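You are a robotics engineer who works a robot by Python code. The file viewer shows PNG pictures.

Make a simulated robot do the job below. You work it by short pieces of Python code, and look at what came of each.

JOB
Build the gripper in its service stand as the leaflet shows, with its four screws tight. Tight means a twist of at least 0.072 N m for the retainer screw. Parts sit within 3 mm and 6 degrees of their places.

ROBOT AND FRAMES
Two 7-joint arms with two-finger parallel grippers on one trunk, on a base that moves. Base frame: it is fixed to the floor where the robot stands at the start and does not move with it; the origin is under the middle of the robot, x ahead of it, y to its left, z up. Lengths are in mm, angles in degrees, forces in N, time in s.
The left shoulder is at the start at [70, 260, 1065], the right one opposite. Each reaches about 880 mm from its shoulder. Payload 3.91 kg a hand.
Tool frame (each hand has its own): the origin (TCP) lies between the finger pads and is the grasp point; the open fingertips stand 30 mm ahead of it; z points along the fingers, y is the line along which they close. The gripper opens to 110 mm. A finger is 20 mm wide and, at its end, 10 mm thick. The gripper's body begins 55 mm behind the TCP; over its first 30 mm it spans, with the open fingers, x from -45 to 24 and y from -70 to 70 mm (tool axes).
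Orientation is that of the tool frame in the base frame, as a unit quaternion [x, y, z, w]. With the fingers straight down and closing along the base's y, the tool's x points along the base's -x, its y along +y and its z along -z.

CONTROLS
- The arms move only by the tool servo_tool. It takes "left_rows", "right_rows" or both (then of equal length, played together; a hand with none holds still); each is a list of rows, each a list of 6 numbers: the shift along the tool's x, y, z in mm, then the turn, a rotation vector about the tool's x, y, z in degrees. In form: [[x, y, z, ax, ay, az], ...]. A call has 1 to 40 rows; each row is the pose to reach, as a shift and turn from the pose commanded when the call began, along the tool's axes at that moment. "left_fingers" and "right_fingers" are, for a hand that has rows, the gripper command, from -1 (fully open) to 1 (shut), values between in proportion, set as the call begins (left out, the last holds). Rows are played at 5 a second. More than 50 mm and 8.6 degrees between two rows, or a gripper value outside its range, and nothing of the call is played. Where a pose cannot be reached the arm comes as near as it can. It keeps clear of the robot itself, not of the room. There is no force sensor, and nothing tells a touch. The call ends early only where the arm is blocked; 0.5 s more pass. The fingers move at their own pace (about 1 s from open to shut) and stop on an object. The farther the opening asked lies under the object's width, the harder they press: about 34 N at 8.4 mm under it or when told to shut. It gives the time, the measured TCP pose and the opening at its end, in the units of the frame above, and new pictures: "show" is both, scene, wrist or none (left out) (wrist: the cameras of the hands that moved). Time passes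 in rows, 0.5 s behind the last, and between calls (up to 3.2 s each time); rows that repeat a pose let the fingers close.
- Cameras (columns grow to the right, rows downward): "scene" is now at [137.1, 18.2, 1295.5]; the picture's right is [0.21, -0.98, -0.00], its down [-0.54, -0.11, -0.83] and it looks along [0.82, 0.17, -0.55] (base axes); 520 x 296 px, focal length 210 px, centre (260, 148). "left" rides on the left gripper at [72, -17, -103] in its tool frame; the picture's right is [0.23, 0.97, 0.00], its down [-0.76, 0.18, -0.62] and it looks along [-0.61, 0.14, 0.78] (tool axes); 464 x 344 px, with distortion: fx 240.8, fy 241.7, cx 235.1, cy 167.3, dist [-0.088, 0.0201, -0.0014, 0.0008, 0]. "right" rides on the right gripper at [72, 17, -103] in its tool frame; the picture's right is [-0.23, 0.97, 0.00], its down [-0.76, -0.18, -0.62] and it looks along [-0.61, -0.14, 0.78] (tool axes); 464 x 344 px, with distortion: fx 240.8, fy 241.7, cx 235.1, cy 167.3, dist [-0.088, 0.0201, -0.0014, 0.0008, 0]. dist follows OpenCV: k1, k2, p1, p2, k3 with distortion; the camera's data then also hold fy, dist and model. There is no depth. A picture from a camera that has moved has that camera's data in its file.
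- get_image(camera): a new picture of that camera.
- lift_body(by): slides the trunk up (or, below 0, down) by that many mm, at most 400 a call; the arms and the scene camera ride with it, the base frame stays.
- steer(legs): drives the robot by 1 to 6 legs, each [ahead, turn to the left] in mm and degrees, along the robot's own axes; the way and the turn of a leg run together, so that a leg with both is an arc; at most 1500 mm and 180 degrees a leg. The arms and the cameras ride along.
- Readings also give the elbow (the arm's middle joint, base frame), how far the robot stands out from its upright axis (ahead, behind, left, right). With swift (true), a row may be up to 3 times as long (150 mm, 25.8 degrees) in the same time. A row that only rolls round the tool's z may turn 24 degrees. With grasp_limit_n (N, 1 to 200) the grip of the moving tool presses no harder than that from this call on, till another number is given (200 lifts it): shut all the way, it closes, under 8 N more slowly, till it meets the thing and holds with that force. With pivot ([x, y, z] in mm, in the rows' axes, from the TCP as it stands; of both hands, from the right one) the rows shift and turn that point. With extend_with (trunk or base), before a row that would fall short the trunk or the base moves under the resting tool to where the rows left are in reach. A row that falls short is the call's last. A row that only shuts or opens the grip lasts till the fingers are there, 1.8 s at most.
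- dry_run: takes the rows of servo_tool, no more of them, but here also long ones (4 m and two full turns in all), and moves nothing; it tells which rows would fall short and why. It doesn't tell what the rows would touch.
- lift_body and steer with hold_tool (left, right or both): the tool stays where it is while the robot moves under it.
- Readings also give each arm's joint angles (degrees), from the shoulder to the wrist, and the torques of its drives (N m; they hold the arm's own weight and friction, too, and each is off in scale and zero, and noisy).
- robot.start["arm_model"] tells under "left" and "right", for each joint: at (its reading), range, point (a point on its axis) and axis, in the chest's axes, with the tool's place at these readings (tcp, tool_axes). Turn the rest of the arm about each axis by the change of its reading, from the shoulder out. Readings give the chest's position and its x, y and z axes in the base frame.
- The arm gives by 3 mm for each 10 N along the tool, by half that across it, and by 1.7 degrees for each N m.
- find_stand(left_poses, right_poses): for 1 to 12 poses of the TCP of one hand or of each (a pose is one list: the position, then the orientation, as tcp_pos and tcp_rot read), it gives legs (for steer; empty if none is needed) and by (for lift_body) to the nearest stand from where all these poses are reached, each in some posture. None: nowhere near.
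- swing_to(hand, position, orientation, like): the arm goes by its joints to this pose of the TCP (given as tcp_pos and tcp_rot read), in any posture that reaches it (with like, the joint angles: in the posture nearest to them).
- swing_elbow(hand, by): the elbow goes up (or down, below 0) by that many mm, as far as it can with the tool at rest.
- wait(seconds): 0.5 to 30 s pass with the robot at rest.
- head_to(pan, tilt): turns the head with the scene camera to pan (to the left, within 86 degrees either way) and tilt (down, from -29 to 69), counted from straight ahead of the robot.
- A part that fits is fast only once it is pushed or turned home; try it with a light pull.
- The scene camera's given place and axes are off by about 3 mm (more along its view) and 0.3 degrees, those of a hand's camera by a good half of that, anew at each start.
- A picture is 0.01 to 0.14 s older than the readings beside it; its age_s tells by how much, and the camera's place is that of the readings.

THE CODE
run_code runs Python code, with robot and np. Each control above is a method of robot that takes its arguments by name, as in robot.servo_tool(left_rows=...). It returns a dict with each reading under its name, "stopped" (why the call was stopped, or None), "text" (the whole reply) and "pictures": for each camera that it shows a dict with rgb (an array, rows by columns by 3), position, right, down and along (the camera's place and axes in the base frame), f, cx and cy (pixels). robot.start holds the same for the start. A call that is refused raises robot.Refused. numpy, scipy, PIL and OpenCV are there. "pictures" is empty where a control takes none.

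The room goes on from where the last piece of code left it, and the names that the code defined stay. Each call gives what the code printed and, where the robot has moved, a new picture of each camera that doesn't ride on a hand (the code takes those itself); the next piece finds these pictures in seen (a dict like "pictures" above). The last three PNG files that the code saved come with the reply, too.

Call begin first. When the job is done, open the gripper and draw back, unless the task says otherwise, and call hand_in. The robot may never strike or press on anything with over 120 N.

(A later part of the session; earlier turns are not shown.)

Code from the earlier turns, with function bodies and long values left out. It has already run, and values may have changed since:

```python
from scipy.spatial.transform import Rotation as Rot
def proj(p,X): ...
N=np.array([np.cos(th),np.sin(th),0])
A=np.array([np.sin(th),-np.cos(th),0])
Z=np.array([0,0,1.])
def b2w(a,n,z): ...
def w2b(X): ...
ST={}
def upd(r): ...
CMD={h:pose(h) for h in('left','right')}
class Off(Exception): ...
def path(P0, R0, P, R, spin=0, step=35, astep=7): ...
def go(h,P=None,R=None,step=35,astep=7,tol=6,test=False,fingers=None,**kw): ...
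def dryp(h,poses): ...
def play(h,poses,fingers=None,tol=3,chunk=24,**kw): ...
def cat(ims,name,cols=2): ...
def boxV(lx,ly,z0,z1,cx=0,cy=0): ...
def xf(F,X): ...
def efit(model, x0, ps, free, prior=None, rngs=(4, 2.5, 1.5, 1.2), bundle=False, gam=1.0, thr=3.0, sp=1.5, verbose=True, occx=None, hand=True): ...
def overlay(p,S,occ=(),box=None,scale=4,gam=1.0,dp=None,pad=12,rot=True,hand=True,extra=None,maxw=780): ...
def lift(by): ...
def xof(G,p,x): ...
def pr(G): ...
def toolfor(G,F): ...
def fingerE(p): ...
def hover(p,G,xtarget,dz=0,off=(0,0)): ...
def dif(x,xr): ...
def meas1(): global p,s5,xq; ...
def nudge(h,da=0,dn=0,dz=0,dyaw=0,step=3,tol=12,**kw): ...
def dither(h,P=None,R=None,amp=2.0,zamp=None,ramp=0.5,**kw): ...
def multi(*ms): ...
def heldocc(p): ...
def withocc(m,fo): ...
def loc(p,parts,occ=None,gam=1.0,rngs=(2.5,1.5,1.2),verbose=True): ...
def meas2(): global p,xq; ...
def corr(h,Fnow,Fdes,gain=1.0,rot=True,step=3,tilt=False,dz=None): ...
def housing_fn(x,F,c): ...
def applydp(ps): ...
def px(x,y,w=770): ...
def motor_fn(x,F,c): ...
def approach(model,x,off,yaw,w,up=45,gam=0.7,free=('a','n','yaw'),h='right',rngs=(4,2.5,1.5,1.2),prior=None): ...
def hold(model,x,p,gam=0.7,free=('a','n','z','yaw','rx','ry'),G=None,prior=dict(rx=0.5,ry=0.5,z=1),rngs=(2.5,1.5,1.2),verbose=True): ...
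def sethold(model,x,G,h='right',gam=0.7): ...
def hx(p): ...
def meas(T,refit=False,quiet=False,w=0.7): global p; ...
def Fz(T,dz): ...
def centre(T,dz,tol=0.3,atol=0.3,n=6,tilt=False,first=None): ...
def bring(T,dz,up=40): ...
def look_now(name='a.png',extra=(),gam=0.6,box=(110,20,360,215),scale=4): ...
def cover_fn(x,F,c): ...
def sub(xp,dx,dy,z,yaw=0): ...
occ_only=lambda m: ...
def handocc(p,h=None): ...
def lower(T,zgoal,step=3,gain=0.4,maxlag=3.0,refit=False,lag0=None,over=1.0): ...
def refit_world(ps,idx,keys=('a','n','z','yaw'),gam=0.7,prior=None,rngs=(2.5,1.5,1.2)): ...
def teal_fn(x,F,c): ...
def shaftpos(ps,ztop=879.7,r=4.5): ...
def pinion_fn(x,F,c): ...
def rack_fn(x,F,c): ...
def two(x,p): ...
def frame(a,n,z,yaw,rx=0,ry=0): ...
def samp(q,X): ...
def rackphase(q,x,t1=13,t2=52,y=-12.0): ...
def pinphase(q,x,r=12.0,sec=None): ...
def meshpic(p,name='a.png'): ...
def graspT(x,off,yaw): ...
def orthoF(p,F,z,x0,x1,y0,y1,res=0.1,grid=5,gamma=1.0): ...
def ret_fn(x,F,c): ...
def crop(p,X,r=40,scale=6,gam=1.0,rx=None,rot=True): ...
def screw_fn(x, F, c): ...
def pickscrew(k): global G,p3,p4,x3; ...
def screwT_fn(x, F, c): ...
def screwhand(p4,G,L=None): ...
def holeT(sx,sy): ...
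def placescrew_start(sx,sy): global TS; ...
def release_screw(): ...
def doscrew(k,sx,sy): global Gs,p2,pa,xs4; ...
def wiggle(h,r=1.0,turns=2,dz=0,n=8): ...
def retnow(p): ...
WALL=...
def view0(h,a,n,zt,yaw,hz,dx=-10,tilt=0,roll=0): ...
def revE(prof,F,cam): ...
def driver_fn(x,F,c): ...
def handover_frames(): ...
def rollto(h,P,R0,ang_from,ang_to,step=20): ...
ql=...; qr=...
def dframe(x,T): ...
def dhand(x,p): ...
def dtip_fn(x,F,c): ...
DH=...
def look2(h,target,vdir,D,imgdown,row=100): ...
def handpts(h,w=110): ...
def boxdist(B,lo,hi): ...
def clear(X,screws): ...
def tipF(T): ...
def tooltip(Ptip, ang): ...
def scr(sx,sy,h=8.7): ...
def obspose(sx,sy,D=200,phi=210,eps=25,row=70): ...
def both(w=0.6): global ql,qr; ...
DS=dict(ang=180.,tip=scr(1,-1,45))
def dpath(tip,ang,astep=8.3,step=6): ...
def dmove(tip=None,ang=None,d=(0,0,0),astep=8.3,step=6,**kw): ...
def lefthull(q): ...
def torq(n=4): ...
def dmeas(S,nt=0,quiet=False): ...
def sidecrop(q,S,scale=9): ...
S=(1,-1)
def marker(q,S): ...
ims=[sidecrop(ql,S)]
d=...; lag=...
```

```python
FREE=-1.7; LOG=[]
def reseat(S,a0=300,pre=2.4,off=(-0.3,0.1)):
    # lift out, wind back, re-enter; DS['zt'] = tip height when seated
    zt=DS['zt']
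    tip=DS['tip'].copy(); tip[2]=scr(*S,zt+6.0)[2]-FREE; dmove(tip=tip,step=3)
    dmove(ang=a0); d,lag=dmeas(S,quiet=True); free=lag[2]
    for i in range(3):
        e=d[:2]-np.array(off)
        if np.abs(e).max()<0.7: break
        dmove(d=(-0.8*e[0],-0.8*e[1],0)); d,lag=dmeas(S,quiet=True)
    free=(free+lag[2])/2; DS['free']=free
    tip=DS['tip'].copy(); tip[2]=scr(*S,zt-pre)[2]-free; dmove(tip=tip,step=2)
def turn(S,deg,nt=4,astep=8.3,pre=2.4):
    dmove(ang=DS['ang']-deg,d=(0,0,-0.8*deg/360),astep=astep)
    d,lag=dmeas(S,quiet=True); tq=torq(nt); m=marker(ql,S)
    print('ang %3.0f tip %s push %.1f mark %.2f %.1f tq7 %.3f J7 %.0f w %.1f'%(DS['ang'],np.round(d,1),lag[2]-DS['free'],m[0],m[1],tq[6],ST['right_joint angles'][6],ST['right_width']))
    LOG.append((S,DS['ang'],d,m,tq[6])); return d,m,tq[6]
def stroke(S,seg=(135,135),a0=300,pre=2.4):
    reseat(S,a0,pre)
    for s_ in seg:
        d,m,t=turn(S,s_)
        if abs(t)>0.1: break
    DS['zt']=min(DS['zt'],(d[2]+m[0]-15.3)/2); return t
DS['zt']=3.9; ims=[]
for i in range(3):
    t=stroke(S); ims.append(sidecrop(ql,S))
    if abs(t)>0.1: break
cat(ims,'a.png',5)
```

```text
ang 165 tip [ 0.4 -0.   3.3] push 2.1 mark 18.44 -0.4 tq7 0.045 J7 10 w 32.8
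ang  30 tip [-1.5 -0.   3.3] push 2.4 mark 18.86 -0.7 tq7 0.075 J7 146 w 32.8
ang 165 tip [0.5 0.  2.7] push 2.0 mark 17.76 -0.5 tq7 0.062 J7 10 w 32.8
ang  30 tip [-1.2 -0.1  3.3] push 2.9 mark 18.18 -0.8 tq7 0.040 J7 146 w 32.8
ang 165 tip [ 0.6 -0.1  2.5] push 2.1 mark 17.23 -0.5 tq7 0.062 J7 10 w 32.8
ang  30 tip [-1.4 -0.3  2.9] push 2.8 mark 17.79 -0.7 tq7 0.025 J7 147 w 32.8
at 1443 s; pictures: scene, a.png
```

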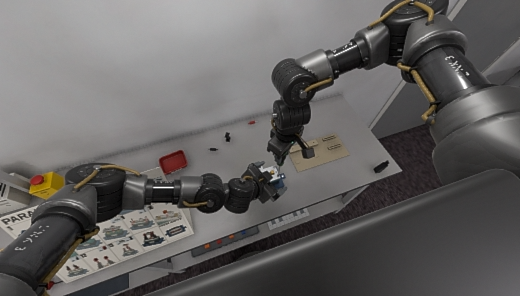

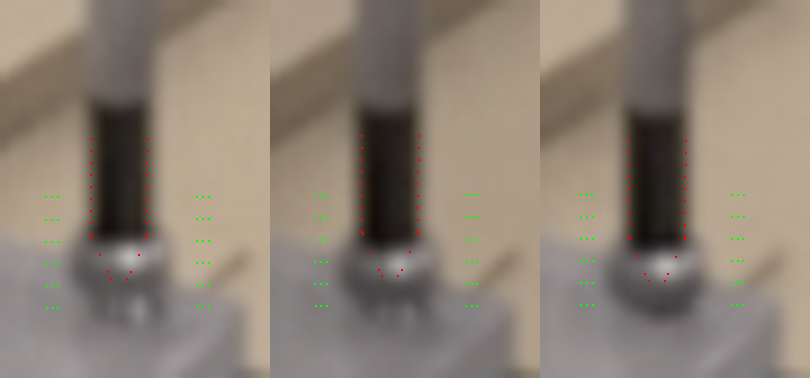

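```python
def marker(q,S):
    O=scr(*S,0); r=np.cross(Z,q['position']-O); r/=np.linalg.norm(r); z0=tipF(q['oth'])[0][2]-O[2]
    ts=np.arange(-4.5,4.51,0.25); g=lambda X:samp(q,X).mean(-1)
    pr_=np.mean([g(O+[0,0,z0+s]+ts[:,None]*r) for s in np.arange(8,12,0.5)],0); w=np.clip((pr_.min()+0.5*(min(pr_[0],pr_[-1])-pr_.min()))-pr_,0,None); t0=(w*ts).sum()/max(w.sum(),1e-6)
    ss=np.arange(9,21,0.05)+z0; v=np.mean([g(O+ss[:,None]*Z+(t0+t)*r) for t in(-1,0,1)],0)
    lo=v[:30].mean(); hi=v[-40:].mean(); k=np.argmax(v>(lo+hi)/2)
    return round(float(ss[k]),2), round(float(t0),2)
print(marker(ql,S)); DS['zt']=2.5
t=stroke(S,(90,90,90)); ims=[sidecrop(ql,S)]
if abs(t)<0.1: t=stroke(S,[30]*9); ims.append(sidecrop(ql,S))
cat(ims,'a.png',5)
```

```text
(17.29, -0.66)
ang 210 tip [0.7 0.8 0.7] push 0.8 mark 17.00 -0.6 tq7 0.007 J7 -33 w 32.8
ang 120 tip [ 0.1 -0.7  1.6] push 1.9 mark 16.78 -0.7 tq7 0.030 J7 56 w 32.8
ang  30 tip [-1.6  0.3  1. ] push 1.5 mark 16.45 -0.8 tq7 0.028 J7 148 w 32.8
ang 270 tip [-0.2  1.6  1.8] push 3.2 mark 16.37 -0.7 tq7 0.008 J7 -92 w 32.8
ang 240 tip [0.3 1.3 1.4] push 2.9 mark 16.34 -0.7 tq7 0.005 J7 -62 w 32.8
ang 210 tip [0.6 0.7 0.9] push 2.5 mark 16.44 -0.7 tq7 0.037 J7 -33 w 32.8
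ang 180 tip [ 0.5 -0.   1. ] push 2.5 mark 16.20 -0.5 tq7 0.015 J7 -4 w 32.8
ang 150 tip [ 0.3 -0.4  1.2] push 2.9 mark 16.14 -0.7 tq7 0.055 J7 25 w 32.4
ang 120 tip [-0.3 -0.7  0.8] push 2.5 mark 15.95 -0.8 tq7 0.015 J7 56 w 32.4
ang  90 tip [-0.8 -0.6  0.9] push 2.7 mark 15.86 -0.5 tq7 0.062 J7 86 w 32.4
ang  60 tip [-1.2 -0.2  1.5] push 3.3 mark 15.82 -0.7 tq7 0.022 J7 116 w 32.4
ang  30 tip [-1.8  0.5  0.8] push 2.7 mark 15.87 -0.8 tq7 0.015 J7 147 w 32.4
at 1514 s; pictures: scene, a.png
```

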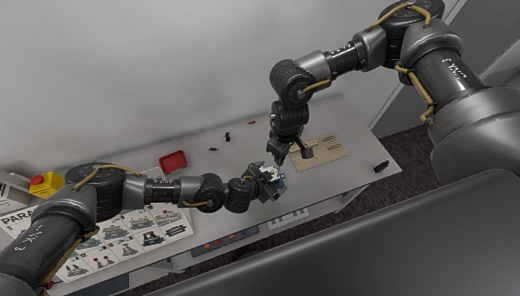

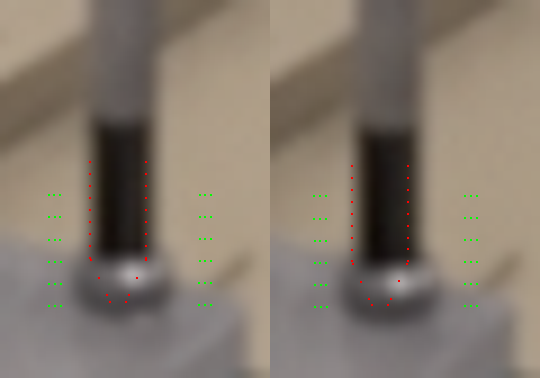

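```python
DS['zt']=0.9
t=stroke(S,[20]*13); cat([sidecrop(ql,S)],'a.png',5)
```

```text
ang 280 tip [0.2 1.6 0.1] push 1.7 mark 15.97 -0.3 tq7 0.000 J7 -100 w 32.4
ang 260 tip [0.3 0.8 0.4] push 2.0 mark 15.74 0.1 tq7 0.010 J7 -81 w 32.4
ang 240 tip [ 0.7  0.4 -0.1] push 1.6 mark 15.59 -0.3 tq7 0.043 J7 -62 w 32.4
ang 220 tip [0.6 0.3 0.6] push 2.3 mark 15.69 -0.4 tq7 0.018 J7 -43 w 32.4
ang 200 tip [ 0.7 -0.2  0.7] push 2.4 mark 15.33 -0.8 tq7 0.028 J7 -24 w 32.4
ang 180 tip [ 0.6 -0.6  0.7] push 2.5 mark 15.33 -0.4 tq7 0.020 J7 -4 w 32.4
ang 160 tip [ 0.3 -0.8  0.2] push 2.0 mark 15.38 -0.2 tq7 0.010 J7 15 w 32.4
ang 140 tip [ 0.1 -1.1  0.6] push 2.4 mark 15.28 -0.9 tq7 0.025 J7 34 w 32.4
ang 120 tip [-0.3 -1.1  0.2] push 2.1 mark 15.52 -0.3 tq7 0.022 J7 54 w 32.4
ang 100 tip [-0.5 -1.2  1. ] push 3.0 mark 15.42 -0.1 tq7 0.030 J7 75 w 32.4
ang  80 tip [-0.9 -0.8  0.8] push 2.8 mark 15.31 -0.1 tq7 0.035 J7 95 w 32.4
ang  60 tip [-1.2 -0.6  0.9] push 3.0 mark 15.53 -0.2 tq7 0.055 J7 115 w 32.4
ang  40 tip [-1.9  0.  -0.1] push 1.9 mark 15.61 -0.3 tq7 0.037 J7 137 w 32.4
at 1572 s; pictures: scene, a.png
```

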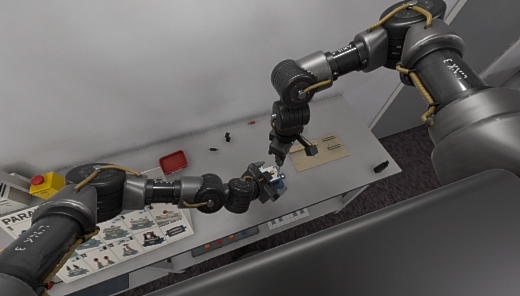

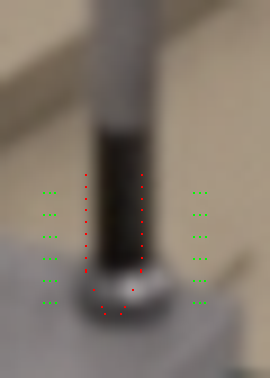

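```python
import inspect
S=(1,-1)
d,lag=dmeas(S,nt=6)
print(marker(ql,S))
for l in LOG: print(l[0],l[1],np.round(l[2],1),l[3],round(l[4],3))
print({k:v for k,v in ST.items() if k.startswith('right')})
from PIL import Image
Image.fromarray(ql['rgb']).resize((928,688),Image.BICUBIC).save('l.png')
Image.fromarray(qr['rgb']).resize((928,688),Image.BICUBIC).save('r.png')
im=sidecrop(ql,S,14)
print(type(im))
cat([im],'s.png')
```

```text
ang 40 tip [-1.9 -0.1 -0.2] lag [-0.7  1.  -0.9] yawlag -0.13 J7 137 tq7 0.032 tq1 21.8 w 32.4 n 334
(15.47, -0.35)
(1, -1) 165 [ 0.4 -0.   3.3] (np.float64(18.44), np.float64(-0.43)) 0.045
(1, -1) 30 [-1.5 -0.   3.3] (np.float64(18.86), np.float64(-0.7)) 0.075
(1, -1) 165 [0.5 0.  2.7] (np.float64(17.76), np.float64(-0.49)) 0.062
(1, -1) 30 [-1.2 -0.1  3.3] (np.float64(18.18), np.float64(-0.83)) 0.04
(1, -1) 165 [ 0.6 -0.1  2.5] (np.float64(17.23), np.float64(-0.45)) 0.062
(1, -1) 30 [-1.4 -0.3  2.9] (np.float64(17.79), np.float64(-0.7)) 0.025
(1, -1) 210 [0.7 0.8 0.7] (17.0, -0.61) 0.008
(1, -1) 120 [ 0.1 -0.7  1.6] (16.78, -0.65) 0.03
(1, -1) 30 [-1.6  0.3  1. ] (16.45, -0.77) 0.028
(1, -1) 270 [-0.2  1.6  1.8] (16.37, -0.67) 0.008
(1, -1) 240 [0.3 1.3 1.4] (16.34, -0.68) 0.005
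(1, -1) 210 [0.6 0.7 0.9] (16.44, -0.7) 0.038
(1, -1) 180 [ 0.5 -0.   1. ] (16.2, -0.54) 0.015
(1, -1) 150 [ 0.3 -0.4  1.2] (16.14, -0.69) 0.055
(1, -1) 120 [-0.3 -0.7  0.8] (15.95, -0.82) 0.015
(1, -1) 90 [-0.8 -0.6  0.9] (15.86, -0.53) 0.062
(1, -1) 60 [-1.2 -0.2  1.5] (15.82, -0.69) 0.022
(1, -1) 30 [-1.8  0.5  0.8] (15.87, -0.76) 0.015
(1, -1) 280 [0.2 1.6 0.1] (15.97, -0.35) 0.0
(1, -1) 260 [0.3 0.8 0.4] (15.74, 0.1) 0.01
(1, -1) 240 [ 0.7  0.4 -0.1] (15.59, -0.34) 0.042
(1, -1) 220 [0.6 0.3 0.6] (15.69, -0.36) 0.018
(1, -1) 200 [ 0.7 -0.2  0.7] (15.33, -0.75) 0.028
(1, -1) 180 [ 0.6 -0.6  0.7] (15.33, -0.37) 0.02
(1, -1) 160 [ 0.3 -0.8  0.2] (15.38, -0.18) 0.01
(1, -1) 140 [ 0.1 -1.1  0.6] (15.28, -0.86) 0.025
(1, -1) 120 [-0.3 -1.1  0.2] (15.52, -0.27) 0.022
(1, -1) 100 [-0.5 -1.2  1. ] (15.42, -0.15) 0.03
(1, -1) 80 [-0.9 -0.8  0.8] (15.31, -0.12) 0.035
(1, -1) 60 [-1.2 -0.6  0.9] (15.53, -0.22) 0.055
(1, -1) 40 [-1.9  0.  -0.1] (15.61, -0.28) 0.038
{'right_tcp_pos': [1109.1, -676.3, 1049.1], 'right_tcp_rot': [-0.617, 0.787, 0.004, 0.01], 'right_width': 32.4, 'right_joint angles': [86.3, 28.7, -110.3, 117.8, -71.2, -14.2, 136.7], 'right_joint torques': [22.46, -0.11, 5.35, 2.46, -0.01, 0.07, 0.08], 'right_elbow': [1230.3, -861.0, 1395.3], "right joints allow a turn about the tool's z of": [30.0, -310.0], 'right hand out of reach, approached as far as the arm can': 'row 3 (row 3: joint 1, 2 at its end (1 is at the shoulder); short by 20.0 mm and 0.0 degrees)'}
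<class 'PIL.Image.Image'>
at 1576 s; pictures: scene, l.png, r.png, s.png
```

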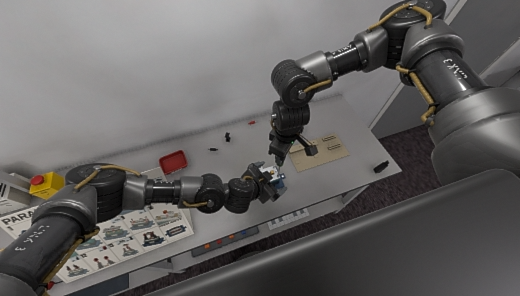

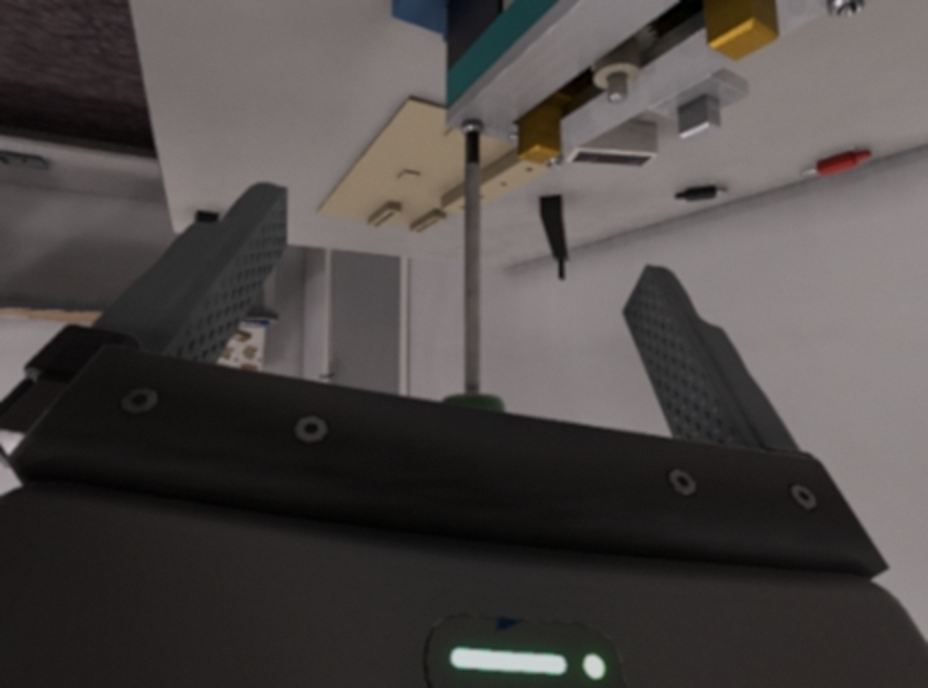

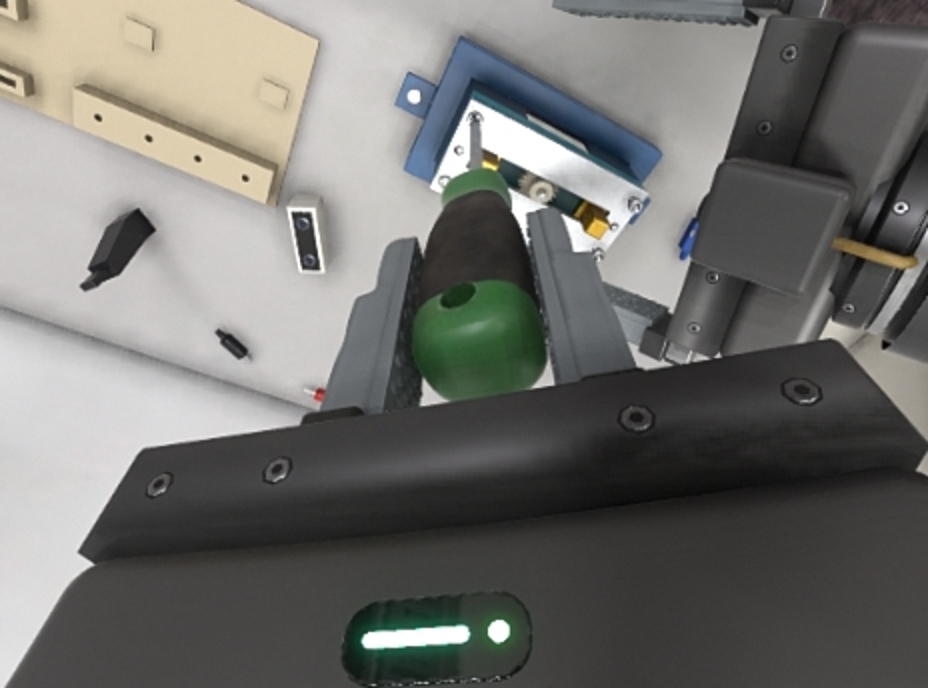

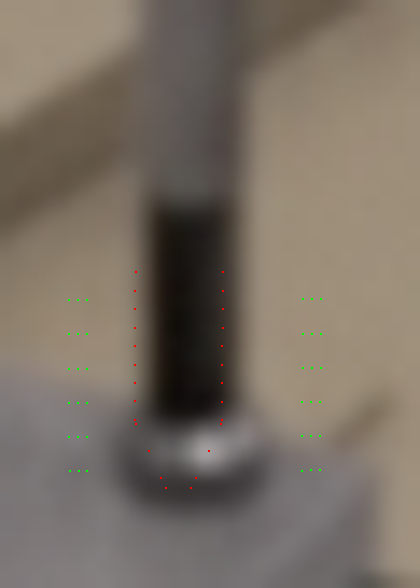

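```python
ims=[]
print('free torque',torq(8)[6])
reseat(S,300,4.5)
print('after reseat',torq(8)[6])
for i in range(9):
    d,m,t=turn(S,30,nt=6)
    ims.append(Image.fromarray(qr['rgb'][80:210,190:290]).resize((200,260),Image.BICUBIC))
    if abs(t)>0.15: break
cat(ims,'h.png',5)
cat([sidecrop(ql,S,14)],'s.png')
```

```text
free torque 0.0225
after reseat -0.005
ang 270 tip [-0.3  1.1  0.3] push 4.8 mark 15.03 -0.3 tq7 0.042 J7 -91 w 32.4
ang 240 tip [ 0.5  0.9 -0.4] push 4.1 mark 15.02 -0.5 tq7 0.093 J7 -62 w 32.4
ang 210 tip [0.6 0.4 0.2] push 4.8 mark 14.98 -0.6 tq7 0.112 J7 -34 w 32.4
ang 180 tip [ 0.7 -0.2  0.2] push 4.9 mark 14.79 -0.4 tq7 0.158 J7 -4 w 32.4
at 1615 s; pictures: scene, h.png, s.png
```

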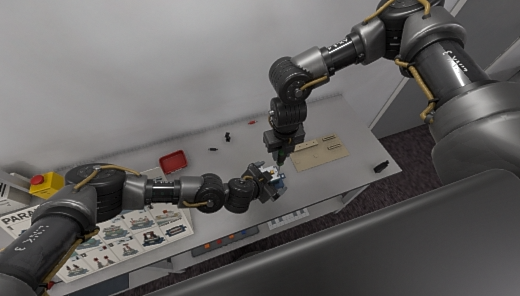

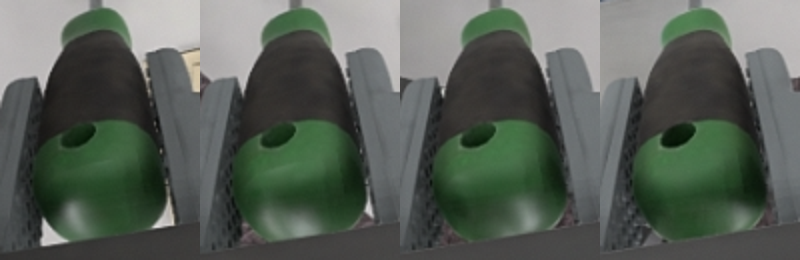

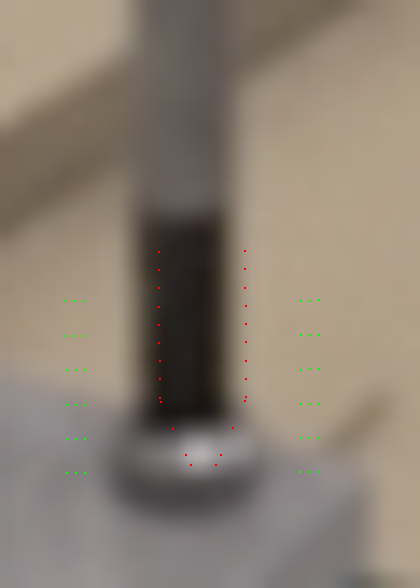

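```python
tl=torq(14)[6]; print('loaded',tl)
tip=DS['tip'].copy(); tip[2]+=30; dmove(tip=tip,step=3)
tf=torq(14)[6]; print('free',tf)
TIGHT={(1,-1):(tl,tf)}
both()
print(w2b(np.array(ST['left_tcp_pos'])),w2b(np.array(ST['left_elbow'])),ST['left_joint angles'])
for S_ in [(1,-1),(1,1),(-1,1),(-1,-1)]:
    for phi in (210,225,240,255,270):
        P,R=obspose(*S_,phi=phi)
        sa=w2b(scr(*S_))
        print(S_,phi,'tcp',np.round(w2b(P)),'wrist',np.round(w2b(P-250*R[:,2])),'clear',clear(xf((P,R),handpts('left')),[(sa[0],sa[1])]))
X=scr(*S,0)
u=proj(ql,X+[0,0,4])[0].astype(int)
a=Image.fromarray(ql['rgb'][max(u[1]-20,0):u[1]+20,u[0]-20:u[0]+20]).resize((480,480),Image.BICUBIC).rotate(180)
u=proj(qr,X+[0,0,4])[0].astype(int)
b=Image.fromarray(qr['rgb'][max(u[1]-20,0):u[1]+20,u[0]-20:u[0]+20]).resize((480,480),Image.BICUBIC)
cat([a,b],'s.png')
```

```text
loaded 0.15785714285714283
free 0.047857142857142855
[1154.93  466.87  948.5 ] [ 754.71  451.41 1198.8 ] [55.6, 3.2, -115.1, 93.4, -1.2, -44.5, 64.1]
(1, -1) 210 tcp [1154.  466.  947.] wrist [ 992.  373. 1114.] clear 26.81992288603348
(1, -1) 225 tcp [1163.  455.  947.] wrist [1031.  323. 1114.] clear 26.819922886033396
(1, -1) 240 tcp [1175.  446.  947.] wrist [1081.  285. 1114.] clear 26.819922886033368
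(1, -1) 255 tcp [1188.  440.  947.] wrist [1139.  260. 1114.] clear 26.819922886033595
(1, -1) 270 tcp [1203.  439.  947.] wrist [1202.  252. 1114.] clear 26.819922886033325
(1, 1) 210 tcp [1154.  506.  947.] wrist [ 992.  413. 1114.] clear 22.794637978701303
(1, 1) 225 tcp [1163.  495.  947.] wrist [1031.  363. 1114.] clear 22.83276242861028
(1, 1) 240 tcp [1174.  486.  947.] wrist [1081.  325. 1114.] clear 21.560443378092554
(1, 1) 255 tcp [1188.  480.  947.] wrist [1139.  300. 1114.] clear 21.44223792402586
(1, 1) 270 tcp [1202.  479.  947.] wrist [1202.  292. 1114.] clear 24.377233476861846
(-1, 1) 210 tcp [1042.  505.  947.] wrist [ 880.  413. 1114.] clear 11.915466899548298
(-1, 1) 225 tcp [1051.  494.  947.] wrist [ 919.  362. 1114.] clear 22.88034825271204
(-1, 1) 240 tcp [1062.  485.  947.] wrist [ 969.  324. 1114.] clear 21.743147326253435
(-1, 1) 255 tcp [1076.  480.  947.] wrist [1027.  300. 1114.] clear 20.802406109203616
(-1, 1) 270 tcp [1090.  478.  947.] wrist [1090.  291. 1114.] clear 20.802406109203616
(-1, -1) 210 tcp [1042.  465.  947.] wrist [ 880.  373. 1114.] clear 24.96075213668993
(-1, -1) 225 tcp [1051.  454.  947.] wrist [ 919.  322. 1114.] clear 26.819922886033382
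(-1, -1) 240 tcp [1063.  445.  947.] wrist [ 969.  284. 1114.] clear 26.819922886033368
(-1, -1) 255 tcp [1076.  440.  947.] wrist [1027.  260. 1114.] clear 26.819922886033368
(-1, -1) 270 tcp [1091.  438.  947.] wrist [1090.  251. 1114.] clear 26.819922886033382
at 1632 s; pictures: scene, s.png
```

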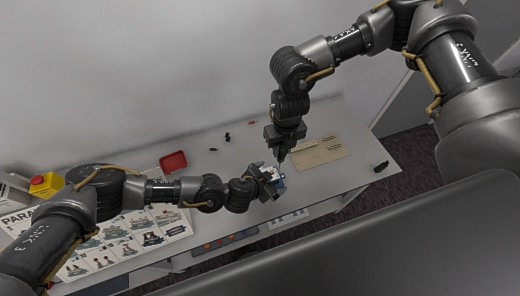

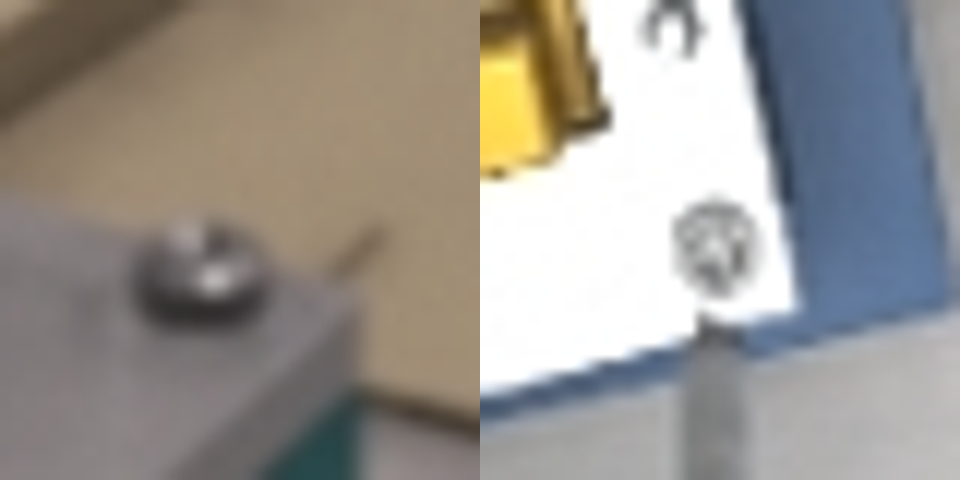

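```python
def sab(S): 
    b=w2b(scr(*S)); return (b[0],b[1])
def leftpathclear(P,R,screws):
    P0,R0=CMD['left']; ps,tw=path(P0,R0,P,R,0,10,4)
    return min(clear(xf(p,handpts('left')),screws) for p in ps)
S=(1,1)
P,R=obspose(*S,phi=240)
print(leftpathclear(P,R,[sab((1,-1))]), clear(xf((P,R),handpts('left')),[tuple(np.array(sab((1,-1)))*(1-t)+t*np.array(sab(S))) for t in np.linspace(0,1,8)]))
print(go('left',P,R,test=True))
print(dryp('right',[tooltip(scr(*S,h)-[0,0,FREE],a_) for h in (30,-4) for a_ in (300,210,120,30,120,210)]))
print(FREE)
```

```text
-5.349716054386363 -5.349716054386363
every row is in reach
every row is in reach
-1.7
at 1632 s; pictures: scene
```

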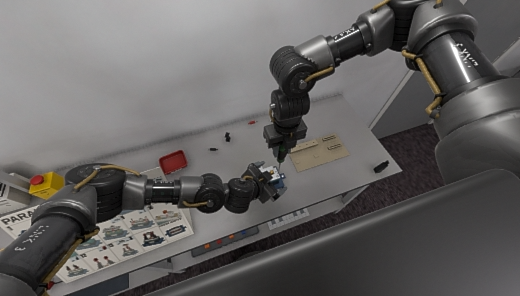

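```python
c1=clear(xf(CMD['left'],handpts('left')),[tuple(np.array(sab((1,-1)))*(1-t)+t*np.array(sab(S))) for t in np.linspace(0,1,8)])
c2=leftpathclear(P,R,[sab(S)]); print(c1,c2)
if min(c1,c2)>10:
    dmove(tip=scr(*S,30)-[0,0,FREE],step=10)
    go('left',P,R,step=15,astep=5)
    dmove(tip=scr(*S,14)-[0,0,FREE],ang=300,step=4)
    d,lag=dmeas(S)
    cat([sidecrop(ql,S,12)],'s.png')
    Image.fromarray(ql['rgb']).resize((928,688),Image.BICUBIC).save('l.png')
    Image.fromarray(qr['rgb']).resize((928,688),Image.BICUBIC).save('r.png')
```

```text
26.819922886033467 21.560443378092554
ang 300 tip [ 0.4  0.3 14.8] lag [ 0.4  0.3 -0.9] yawlag -0.07 J7 -126 tq7 0.080 tq1 24.1 w 32.7 n 264
at 1639 s; pictures: scene, s.png, l.png, r.png
```

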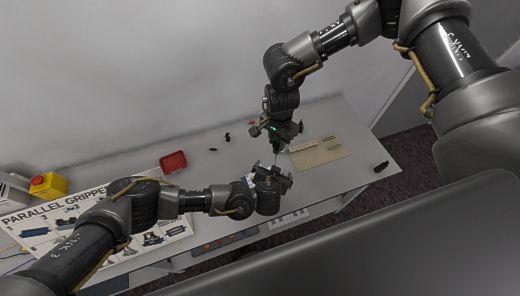

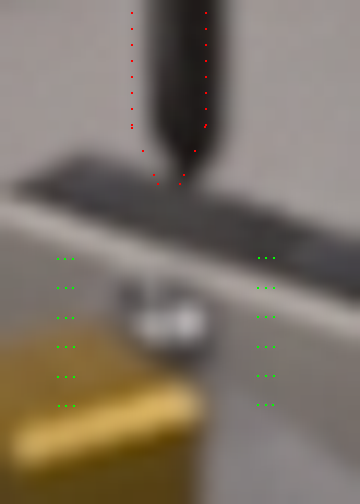

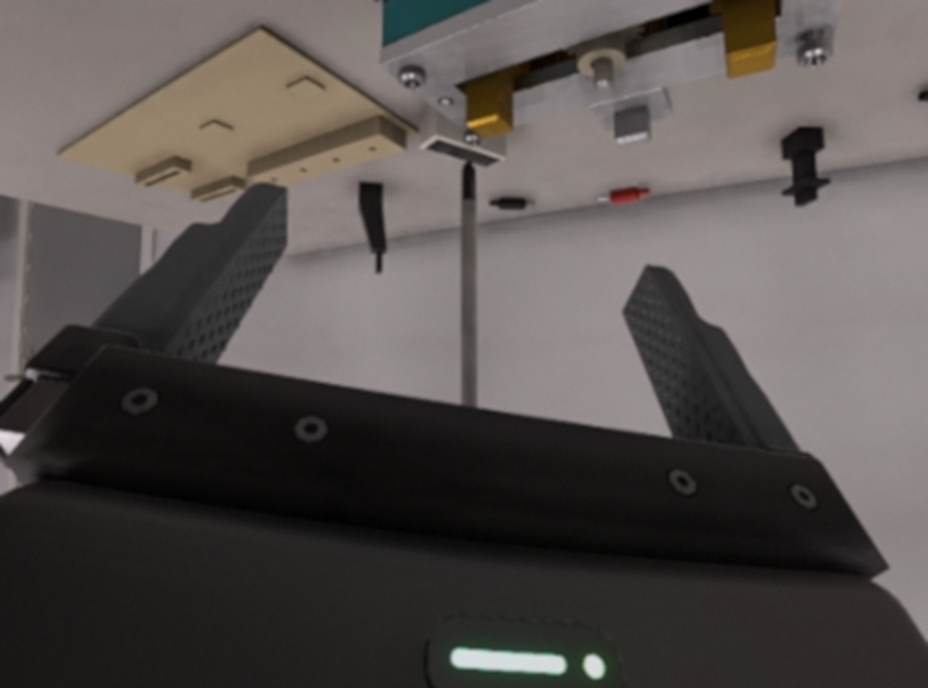

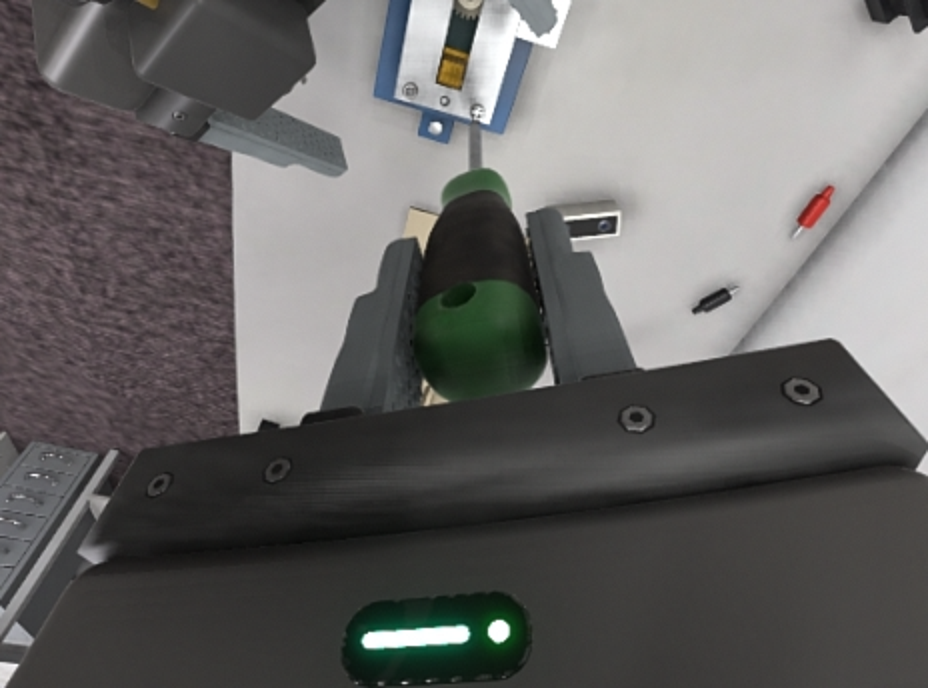

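```python
P_,R_=CMD['right']
DH['x'],DH['y']=2.2,0.7
DS['tip']=P_+R_@np.array([DH['x'],DH['y'],DH['z']])
off=np.array([-0.4,0.2])
dmove(tip=DS['tip']+[0,0,-3.5],step=3)
for i in range(3):
    d,lag=dmeas(S); e=d[:2]-off
    if np.abs(e).max()<0.5: break
    dmove(d=(-0.8*e[0],-0.8*e[1],0))
def rcrop(q,S,scale=12):
    X=scr(*S,0); u=proj(q,X+[0,0,9])[0].astype(int)
    return overlay(q,dhand(DH,q)[0],box=(u[0]-15,u[1]-15,u[0]+15,u[1]+27),scale=scale,gam=1.2,extra=[scr(*S,8.7)],hand=False)
cat([sidecrop(ql,S,12),rcrop(qr,S)],'s.png')
print(marker(ql,S))
```

```text
ang 300 tip [ 0.4 -1.3 10.9] lag [ 0.5 -0.  -1.3] yawlag -0.14 J7 -126 tq7 -0.030 tq1 24.2 w 32.7 n 265
ang 300 tip [-0.2  0.3 11.8] lag [ 0.5  0.4 -0.4] yawlag -0.09 J7 -126 tq7 0.040 tq1 23.6 w 32.7 n 266
(26.96, 0.58)
at 1642 s; pictures: scene, s.png
```

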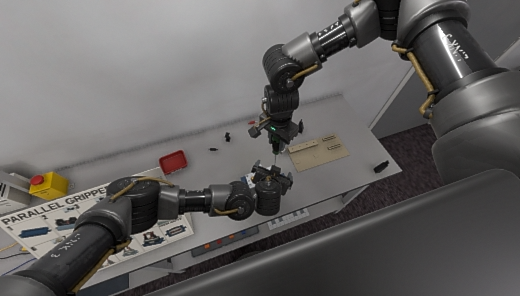

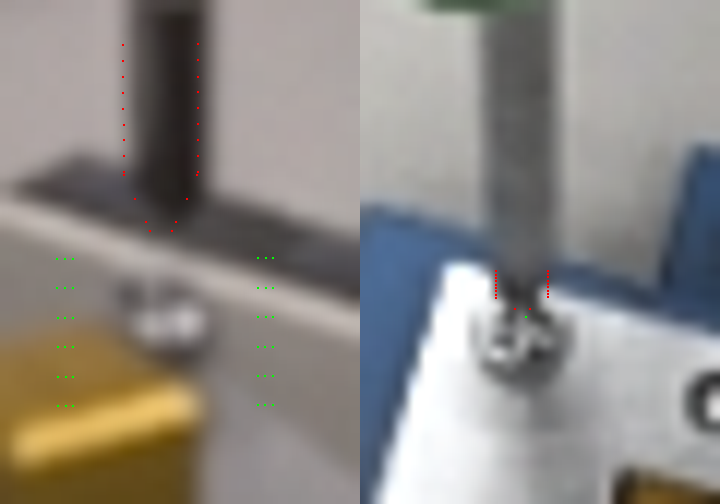

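```python
DS['free']=-1.0
tip=DS['tip'].copy(); tip[2]=scr(*S,2.5)[2]-DS['free']; dmove(tip=tip,step=1.5)
d,lag=dmeas(S); print(marker(ql,S))
ims=[sidecrop(ql,S,7)]
for s_ in (30,30,30,45,45,45,45):
    turn(S,s_,nt=2); ims.append(sidecrop(ql,S,7))
cat(ims,'s.png',4)
```

```text
ang 300 tip [-2.  -0.   5.1] lag [-1.3  0.1  1.6] yawlag -0.09 J7 -127 tq7 0.040 tq1 21.3 w 32.7 n 270
(20.1, -0.46)
ang 270 tip [-2.   0.4  4.3] push 1.9 mark 19.23 -1.3 tq7 -0.010 J7 -98 w 32.7
ang 240 tip [-1.2  0.5  3.9] push 1.5 mark 19.31 -1.1 tq7 0.025 J7 -69 w 32.7
ang 210 tip [-0.9  1.4  4.8] push 2.5 mark 18.97 -0.2 tq7 0.030 J7 -40 w 32.7
ang 165 tip [-0.3  1.3  4.2] push 2.0 mark 18.94 -1.6 tq7 0.085 J7 3 w 32.7
ang 120 tip [-0.1  0.2  3.1] push 1.0 mark 18.64 -0.1 tq7 0.050 J7 49 w 32.7
ang  75 tip [-0.3  0.3  3.1] push 1.1 mark 18.61 -1.6 tq7 0.045 J7 94 w 32.7
ang  30 tip [-0.7 -0.2  3.3] push 1.4 mark 18.46 -0.3 tq7 0.075 J7 139 w 32.7
at 1665 s; pictures: scene, s.png
```

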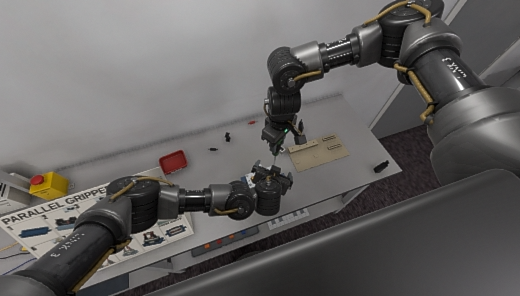

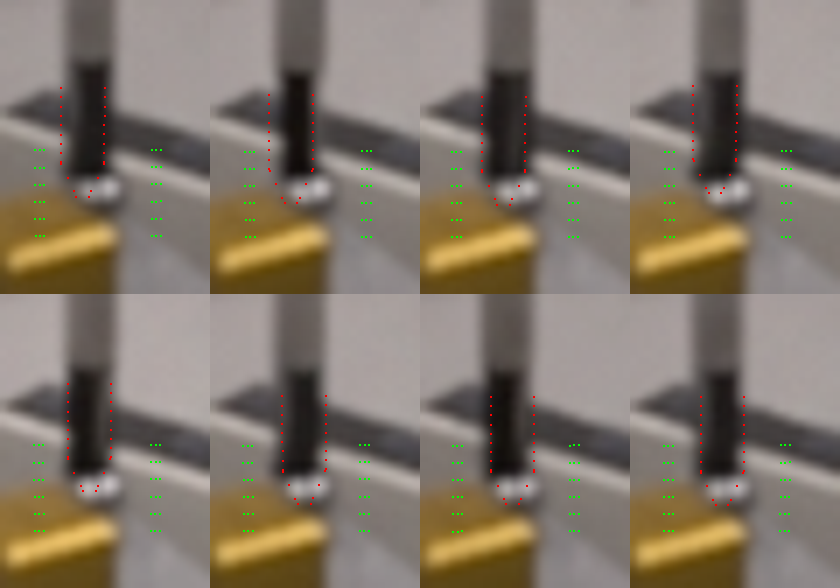

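```python
DS['zt']=3.2
def runin(S,nmax=8,stopm=15.7):
    for k in range(nmax):
        reseat(S,300,3.6,off=(-0.3,0.2))
        for s_ in (135,135):
            d,m,t=turn(S,s_,nt=3)
            if t>0.13: print('torque!'); return 'tq'
        DS['zt']=min(DS['zt'],(d[2]+m[0]-15.2)/2)
        if m[0]<stopm: return 'near'
    return 'count'
print(runin(S,5))
cat([sidecrop(ql,S,12),rcrop(qr,S)],'s.png')
```

```text
ang 165 tip [-0.5  1.3  3.5] push 4.2 mark 18.46 -1.4 tq7 0.013 J7 2 w 32.7
ang  30 tip [-0.7 -0.2  3.1] push 4.1 mark 18.00 -0.1 tq7 0.027 J7 139 w 32.7
ang 165 tip [-0.4  1.2  2.8] push 3.8 mark 17.89 -1.2 tq7 0.067 J7 3 w 32.7
ang  30 tip [-0.9  0.1  2.4] push 3.6 mark 17.37 -0.1 tq7 0.030 J7 139 w 32.7
ang 165 tip [-0.5  1.3  2. ] push 3.7 mark 17.40 -1.2 tq7 0.090 J7 3 w 32.7
ang  30 tip [-0.9  0.   2.1] push 4.0 mark 16.61 -0.2 tq7 0.010 J7 140 w 32.7
ang 165 tip [-0.6  1.   1.1] push 3.2 mark 16.70 -1.1 tq7 0.020 J7 4 w 32.7
ang  30 tip [-1.1  0.2  1.1] push 3.6 mark 16.24 -0.1 tq7 0.010 J7 140 w 32.7
ang 165 tip [-0.3  1.   0.6] push 3.5 mark 16.10 -1.1 tq7 0.047 J7 3 w 32.4
ang  30 tip [-1.1  0.3  0.9] push 4.0 mark 15.82 -0.2 tq7 -0.010 J7 139 w 32.4
count
at 1779 s; pictures: scene, s.png
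```

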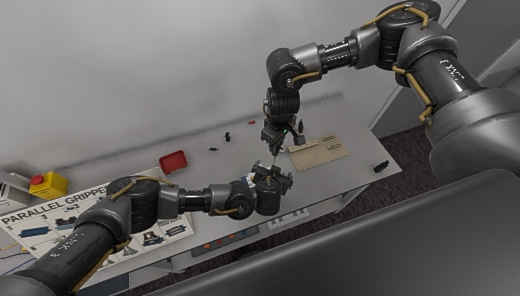

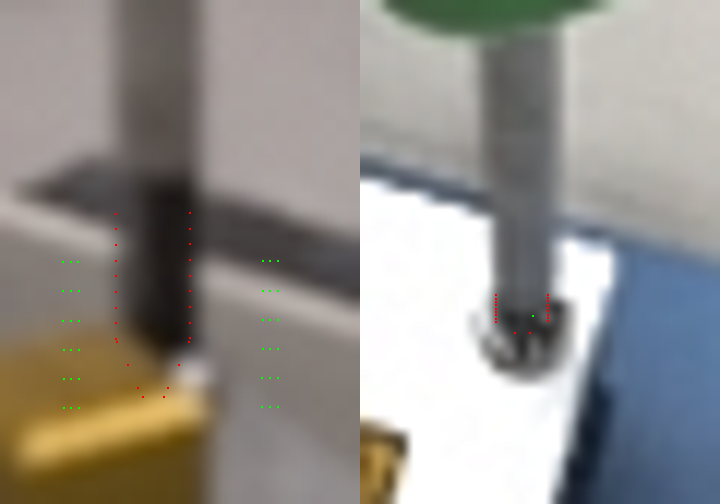

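```python
def basel(ang): return 0.03+0.02*np.cos(np.radians(ang-150))
def finish(S,nmax=3,goal=0.115,first=True):
    for k in range(nmax):
        if first or k>0: reseat(S,300,4.6,off=(-0.3,0.2))
        seg=45
        while DS['ang']>30:
            d,m,t=turn(S,min(seg,DS['ang']-30),nt=5); net=t-basel(DS['ang'])
            if net>0.05:
                t=(5*t+10*torq(10)[6])/15; net=t-basel(DS['ang']); print('   net %.3f'%net)
                if net>=goal: return t
                if net>0.04: seg=int(np.clip((goal+0.012-net)/0.0012,12,35))
        DS['zt']=min(DS['zt'],(d[2]+m[0]-15.2)/2)
    return None
t=finish(S); print(t)
cat([sidecrop(ql,S,12),rcrop(qr,S)],'s.png')
```

```text
ang 255 tip [-0.9  0.5  1. ] push 4.9 mark 15.72 -1.3 tq7 0.048 J7 -84 w 32.4
ang 210 tip [-0.8  0.7  0.4] push 4.4 mark 15.44 -0.4 tq7 0.000 J7 -41 w 32.4
ang 165 tip [-0.5  1.1  0.4] push 4.5 mark 15.43 -1.2 tq7 -0.014 J7 3 w 32.4
ang 120 tip [-0.4  0.5  0.4] push 4.6 mark 15.36 -0.1 tq7 0.002 J7 47 w 32.4
ang  75 tip [-0.9  0.5 -0.2] push 4.1 mark 15.21 -1.3 tq7 0.054 J7 93 w 32.4
ang  30 tip [-1.2  0.1  0.6] push 5.0 mark 15.20 -0.3 tq7 0.076 J7 139 w 32.4
   net 0.071
ang 255 tip [-0.1 -0.1 -0.6] push 3.8 mark 15.18 -0.8 tq7 0.168 J7 -84 w 32.5
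   net 0.135
0.16000000000000003
at 1845 s; pictures: scene, s.png
```

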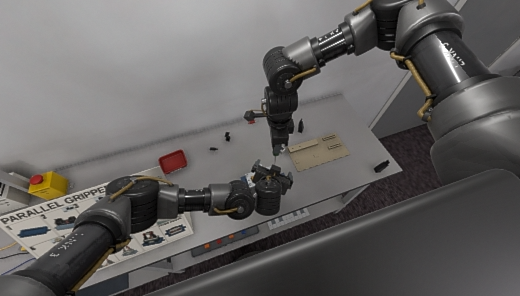

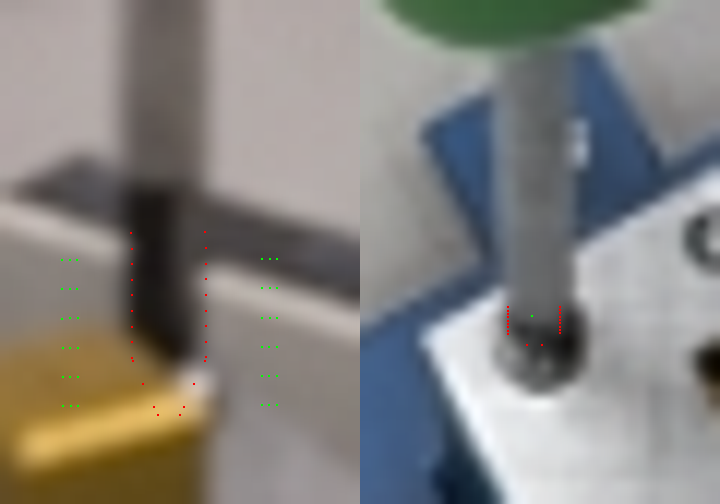

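```python
tip=DS['tip'].copy(); tip[2]+=34; dmove(tip=tip,step=4)
tf=torq(10)[6]; print('free',tf); TIGHT[S]=(t,tf)
def change(Sold,Snew,phi):
    P0,R0=CMD['left']; back=-90*R0[:,2]
    P,R=obspose(*Snew,phi=phi)
    line=[tuple(np.array(sab(Sold))*(1-t)+t*np.array(sab(Snew))) for t in np.linspace(0,1,8)]
    cs=[min(clear(xf((P0+back*k,R0),handpts('left')),[sab(Sold)]) for k in np.linspace(0,1,8)), clear(xf((P0+back,R0),handpts('left')),line),
        min(clear(xf(p,handpts('left')),[sab(Snew)]) for p in path(P0+back,R0,P-90*R[:,2],R,0,10,4)[0]),min(clear(xf((P-90*R[:,2]*k,R),handpts('left')),[sab(Snew)]) for k in np.linspace(0,1,8))]
    print(np.round(cs,1), dryp('left',[(P0+back,R0),(P-90*R[:,2],R),(P,R)]), dryp('right',[tooltip(scr(*Snew,h)-[0,0,FREE],a_) for h in (30,-4) for a_ in (300,210,120,30,120,210)]))
    return cs,P0+back,P,R
Sn=(-1,1); cs,Pb,P,R=change(S,Sn,240)
```

```text
free 0.028000000000000004
[ 18.  -16.9 -15.3  18. ] every row is in reach every row is in reach
at 1853 s; pictures: scene
```

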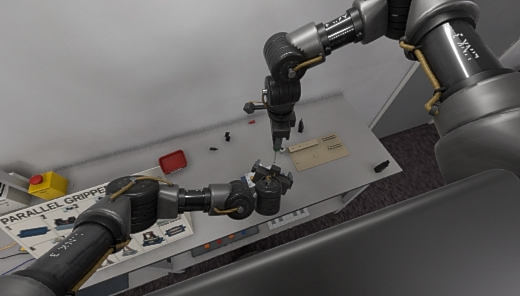

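```python
def shift_both(Sold,Snew,phi,n=12):
    P0,R0=CMD['left']; P,R=obspose(*Snew,phi=phi); t0=DS['tip'].copy(); t1=scr(*Snew,30)-[0,0,FREE]
    from scipy.spatial.transform import Slerp
    sl=Slerp([0,1],Rot.from_matrix([R0,R])); L=[(P0+(P-P0)*i/n,sl(i/n).as_matrix()) for i in range(n+1)]; T=[t0+(t1-t0)*i/n for i in range(n+1)]
    c=min(clear(xf(L[i],handpts('left')),[tuple(w2b(T[j])[:2])]) for i in range(n+1) for j in (i,max(i-1,0)))
    print('clear',c,dryp('left',L[1:]))
    if c<8: return False
    for i in range(1,n+1):
        go('left',*L[i],step=15); dmove(tip=T[i],step=15)
    return True
if shift_both(S,Sn,240):
    S=Sn
    dmove(tip=scr(*S,11.5)-[0,0,FREE],ang=300,step=4)
    for i in range(4):
        d,lag=dmeas(S); e=d[:2]-np.array([0,0.2])
        if np.abs(e).max()<0.5: break
        dmove(d=(-0.8*e[0],-0.8*e[1],0))
    cat([sidecrop(ql,S,12),rcrop(qr,S)],'s.png')
    Image.fromarray(ql['rgb']).resize((928,688),Image.BICUBIC).save('l.png')
    print(marker(ql,S))
```

```text
clear 21.560443378092554 every row is in reach
ang 300 tip [-0.2  1.1 13.4] lag [-0.2  1.1  0.2] yawlag -0.36 J7 -116 tq7 0.060 tq1 23.9 w 32.5 n 344
ang 300 tip [-0.2  1.1 13.4] lag [-0.4  1.8  0.2] yawlag -0.38 J7 -116 tq7 0.040 tq1 24.6 w 32.5 n 343
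ang 300 tip [ 0.2 -0.6 13.3] lag [-0.1  0.8  0.1] yawlag -0.35 J7 -116 tq7 0.050 tq1 24.6 w 32.5 n 345
ang 300 tip [-0.7  0.1 13.7] lag [-0.9  0.9  0.5] yawlag -0.34 J7 -116 tq7 -0.020 tq1 25.1 w 32.5 n 341
(29.28, 0.81)
at 1877 s; pictures: scene, s.png, l.png
```

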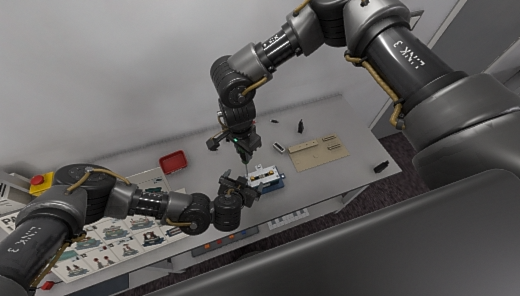

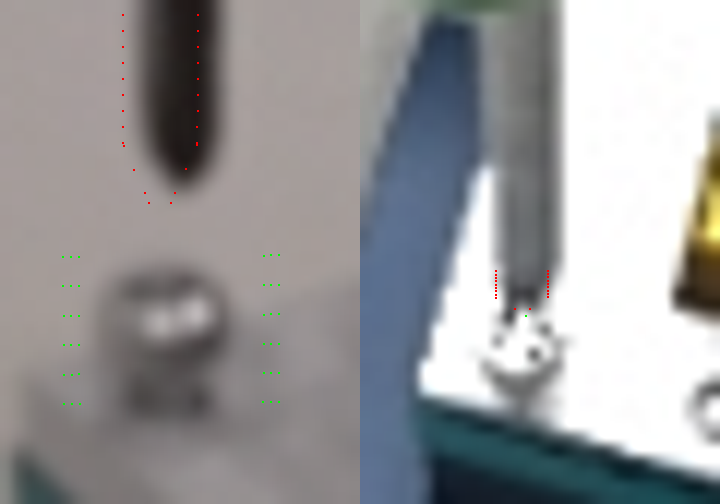

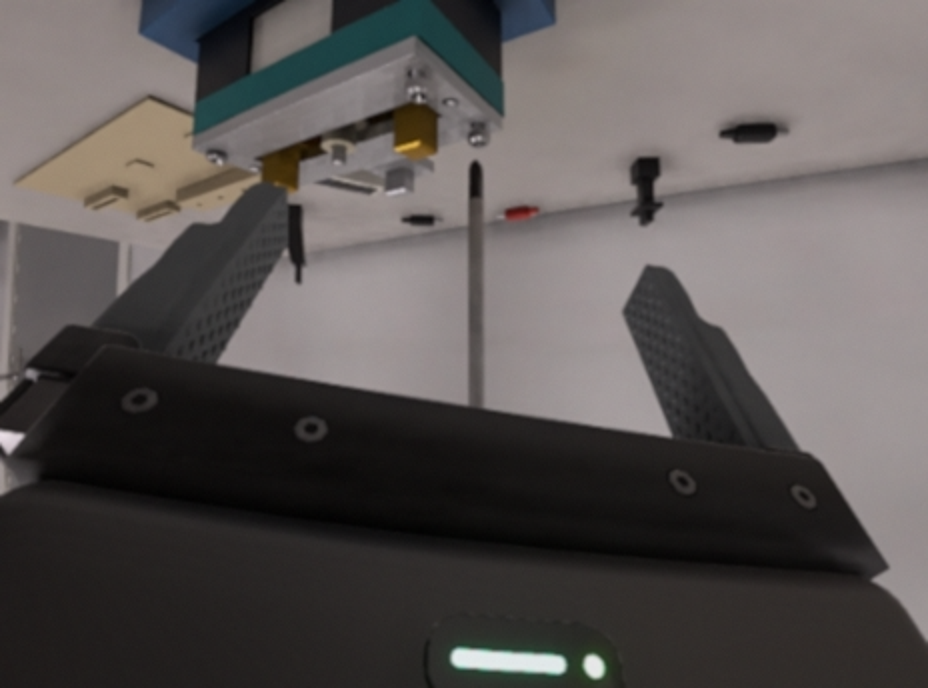

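```python
P_,R_=CMD['right']
DH['x'],DH['y']=1.4,0.4
DS['tip']=P_+R_@np.array([DH['x'],DH['y'],DH['z']])
def centre_tip(S,phi,off=(-0.4,0.2),t_off=-0.2):
    r=np.array([np.cos(np.radians(phi+90)),np.sin(np.radians(phi+90))])
    for i in range(5):
        d,lag=dmeas(S); m=marker(ql,S); e=d[:2]-np.array(off)
        e=e+r*0.6*((m[1]-t_off)-e@r); print('  e',np.round(e,2),m)
        if np.abs(e).max()<0.5: break
        dmove(d=(-0.8*e[0],-0.8*e[1],0))
    return d,lag
dmove(d=(0,0,-2),step=2)
d,lag=centre_tip(S,240)
DS['free']=lag[2]
ims=[sidecrop(ql,S,7)]
tip=DS['tip'].copy(); tip[2]=scr(*S,2.0)[2]-DS['free']; dmove(tip=tip,step=1.5)
d,lag=dmeas(S); print(marker(ql,S))
ims.append(sidecrop(ql,S,7))
for s_ in (30,30,30,60,60,60):
    d,m,t=turn(S,s_,nt=2); ims.append(sidecrop(ql,S,7))
cat(ims,'s.png',4)
```

```text
ang 300 tip [ 1.   0.3 11.8] lag [-0.6  0.8  0.6] yawlag -0.34 J7 -116 tq7 0.010 tq1 24.7 w 32.5 n 343
  e [ 1.85 -0.15] (27.57, 1.82)
ang 300 tip [-0.  -0.  11.8] lag [-0.1  0.4  0.6] yawlag -0.32 J7 -116 tq7 0.010 tq1 24.4 w 32.5 n 345
  e [ 0.72 -0.43] (26.78, 0.89)
ang 300 tip [-0.9  0.7 11.2] lag [-0.4  0.8  0. ] yawlag -0.31 J7 -116 tq7 0.030 tq1 24.6 w 32.5 n 338
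  e [-0.16  0.34] (26.98, -0.26)
ang 300 tip [-1.3  0.8  5.2] lag [-0.8  0.9  3.2] yawlag -0.37 J7 -116 tq7 0.010 tq1 21.9 w 32.5 n 335
(20.57, -0.45)
ang 270 tip [0.  0.6 4.3] push 2.4 mark 19.48 -1.0 tq7 -0.015 J7 -89 w 32.5
ang 240 tip [-0.2  0.1  4.3] push 2.4 mark 19.53 -0.7 tq7 0.070 J7 -61 w 32.5
ang 210 tip [-0.1 -0.1  4.1] push 2.3 mark 19.53 -0.6 tq7 0.005 J7 -32 w 32.5
ang 150 tip [-0.7 -0.4  4.9] push 3.3 mark 19.18 -0.6 tq7 0.030 J7 27 w 32.5
ang  90 tip [-1.3 -0.2  3.4] push 1.9 mark 18.94 -0.6 tq7 0.045 J7 88 w 32.5
ang  30 tip [-0.9  0.4  3.7] push 2.3 mark 18.90 -0.5 tq7 0.050 J7 149 w 32.5
at 1902 s; pictures: scene, s.png
```

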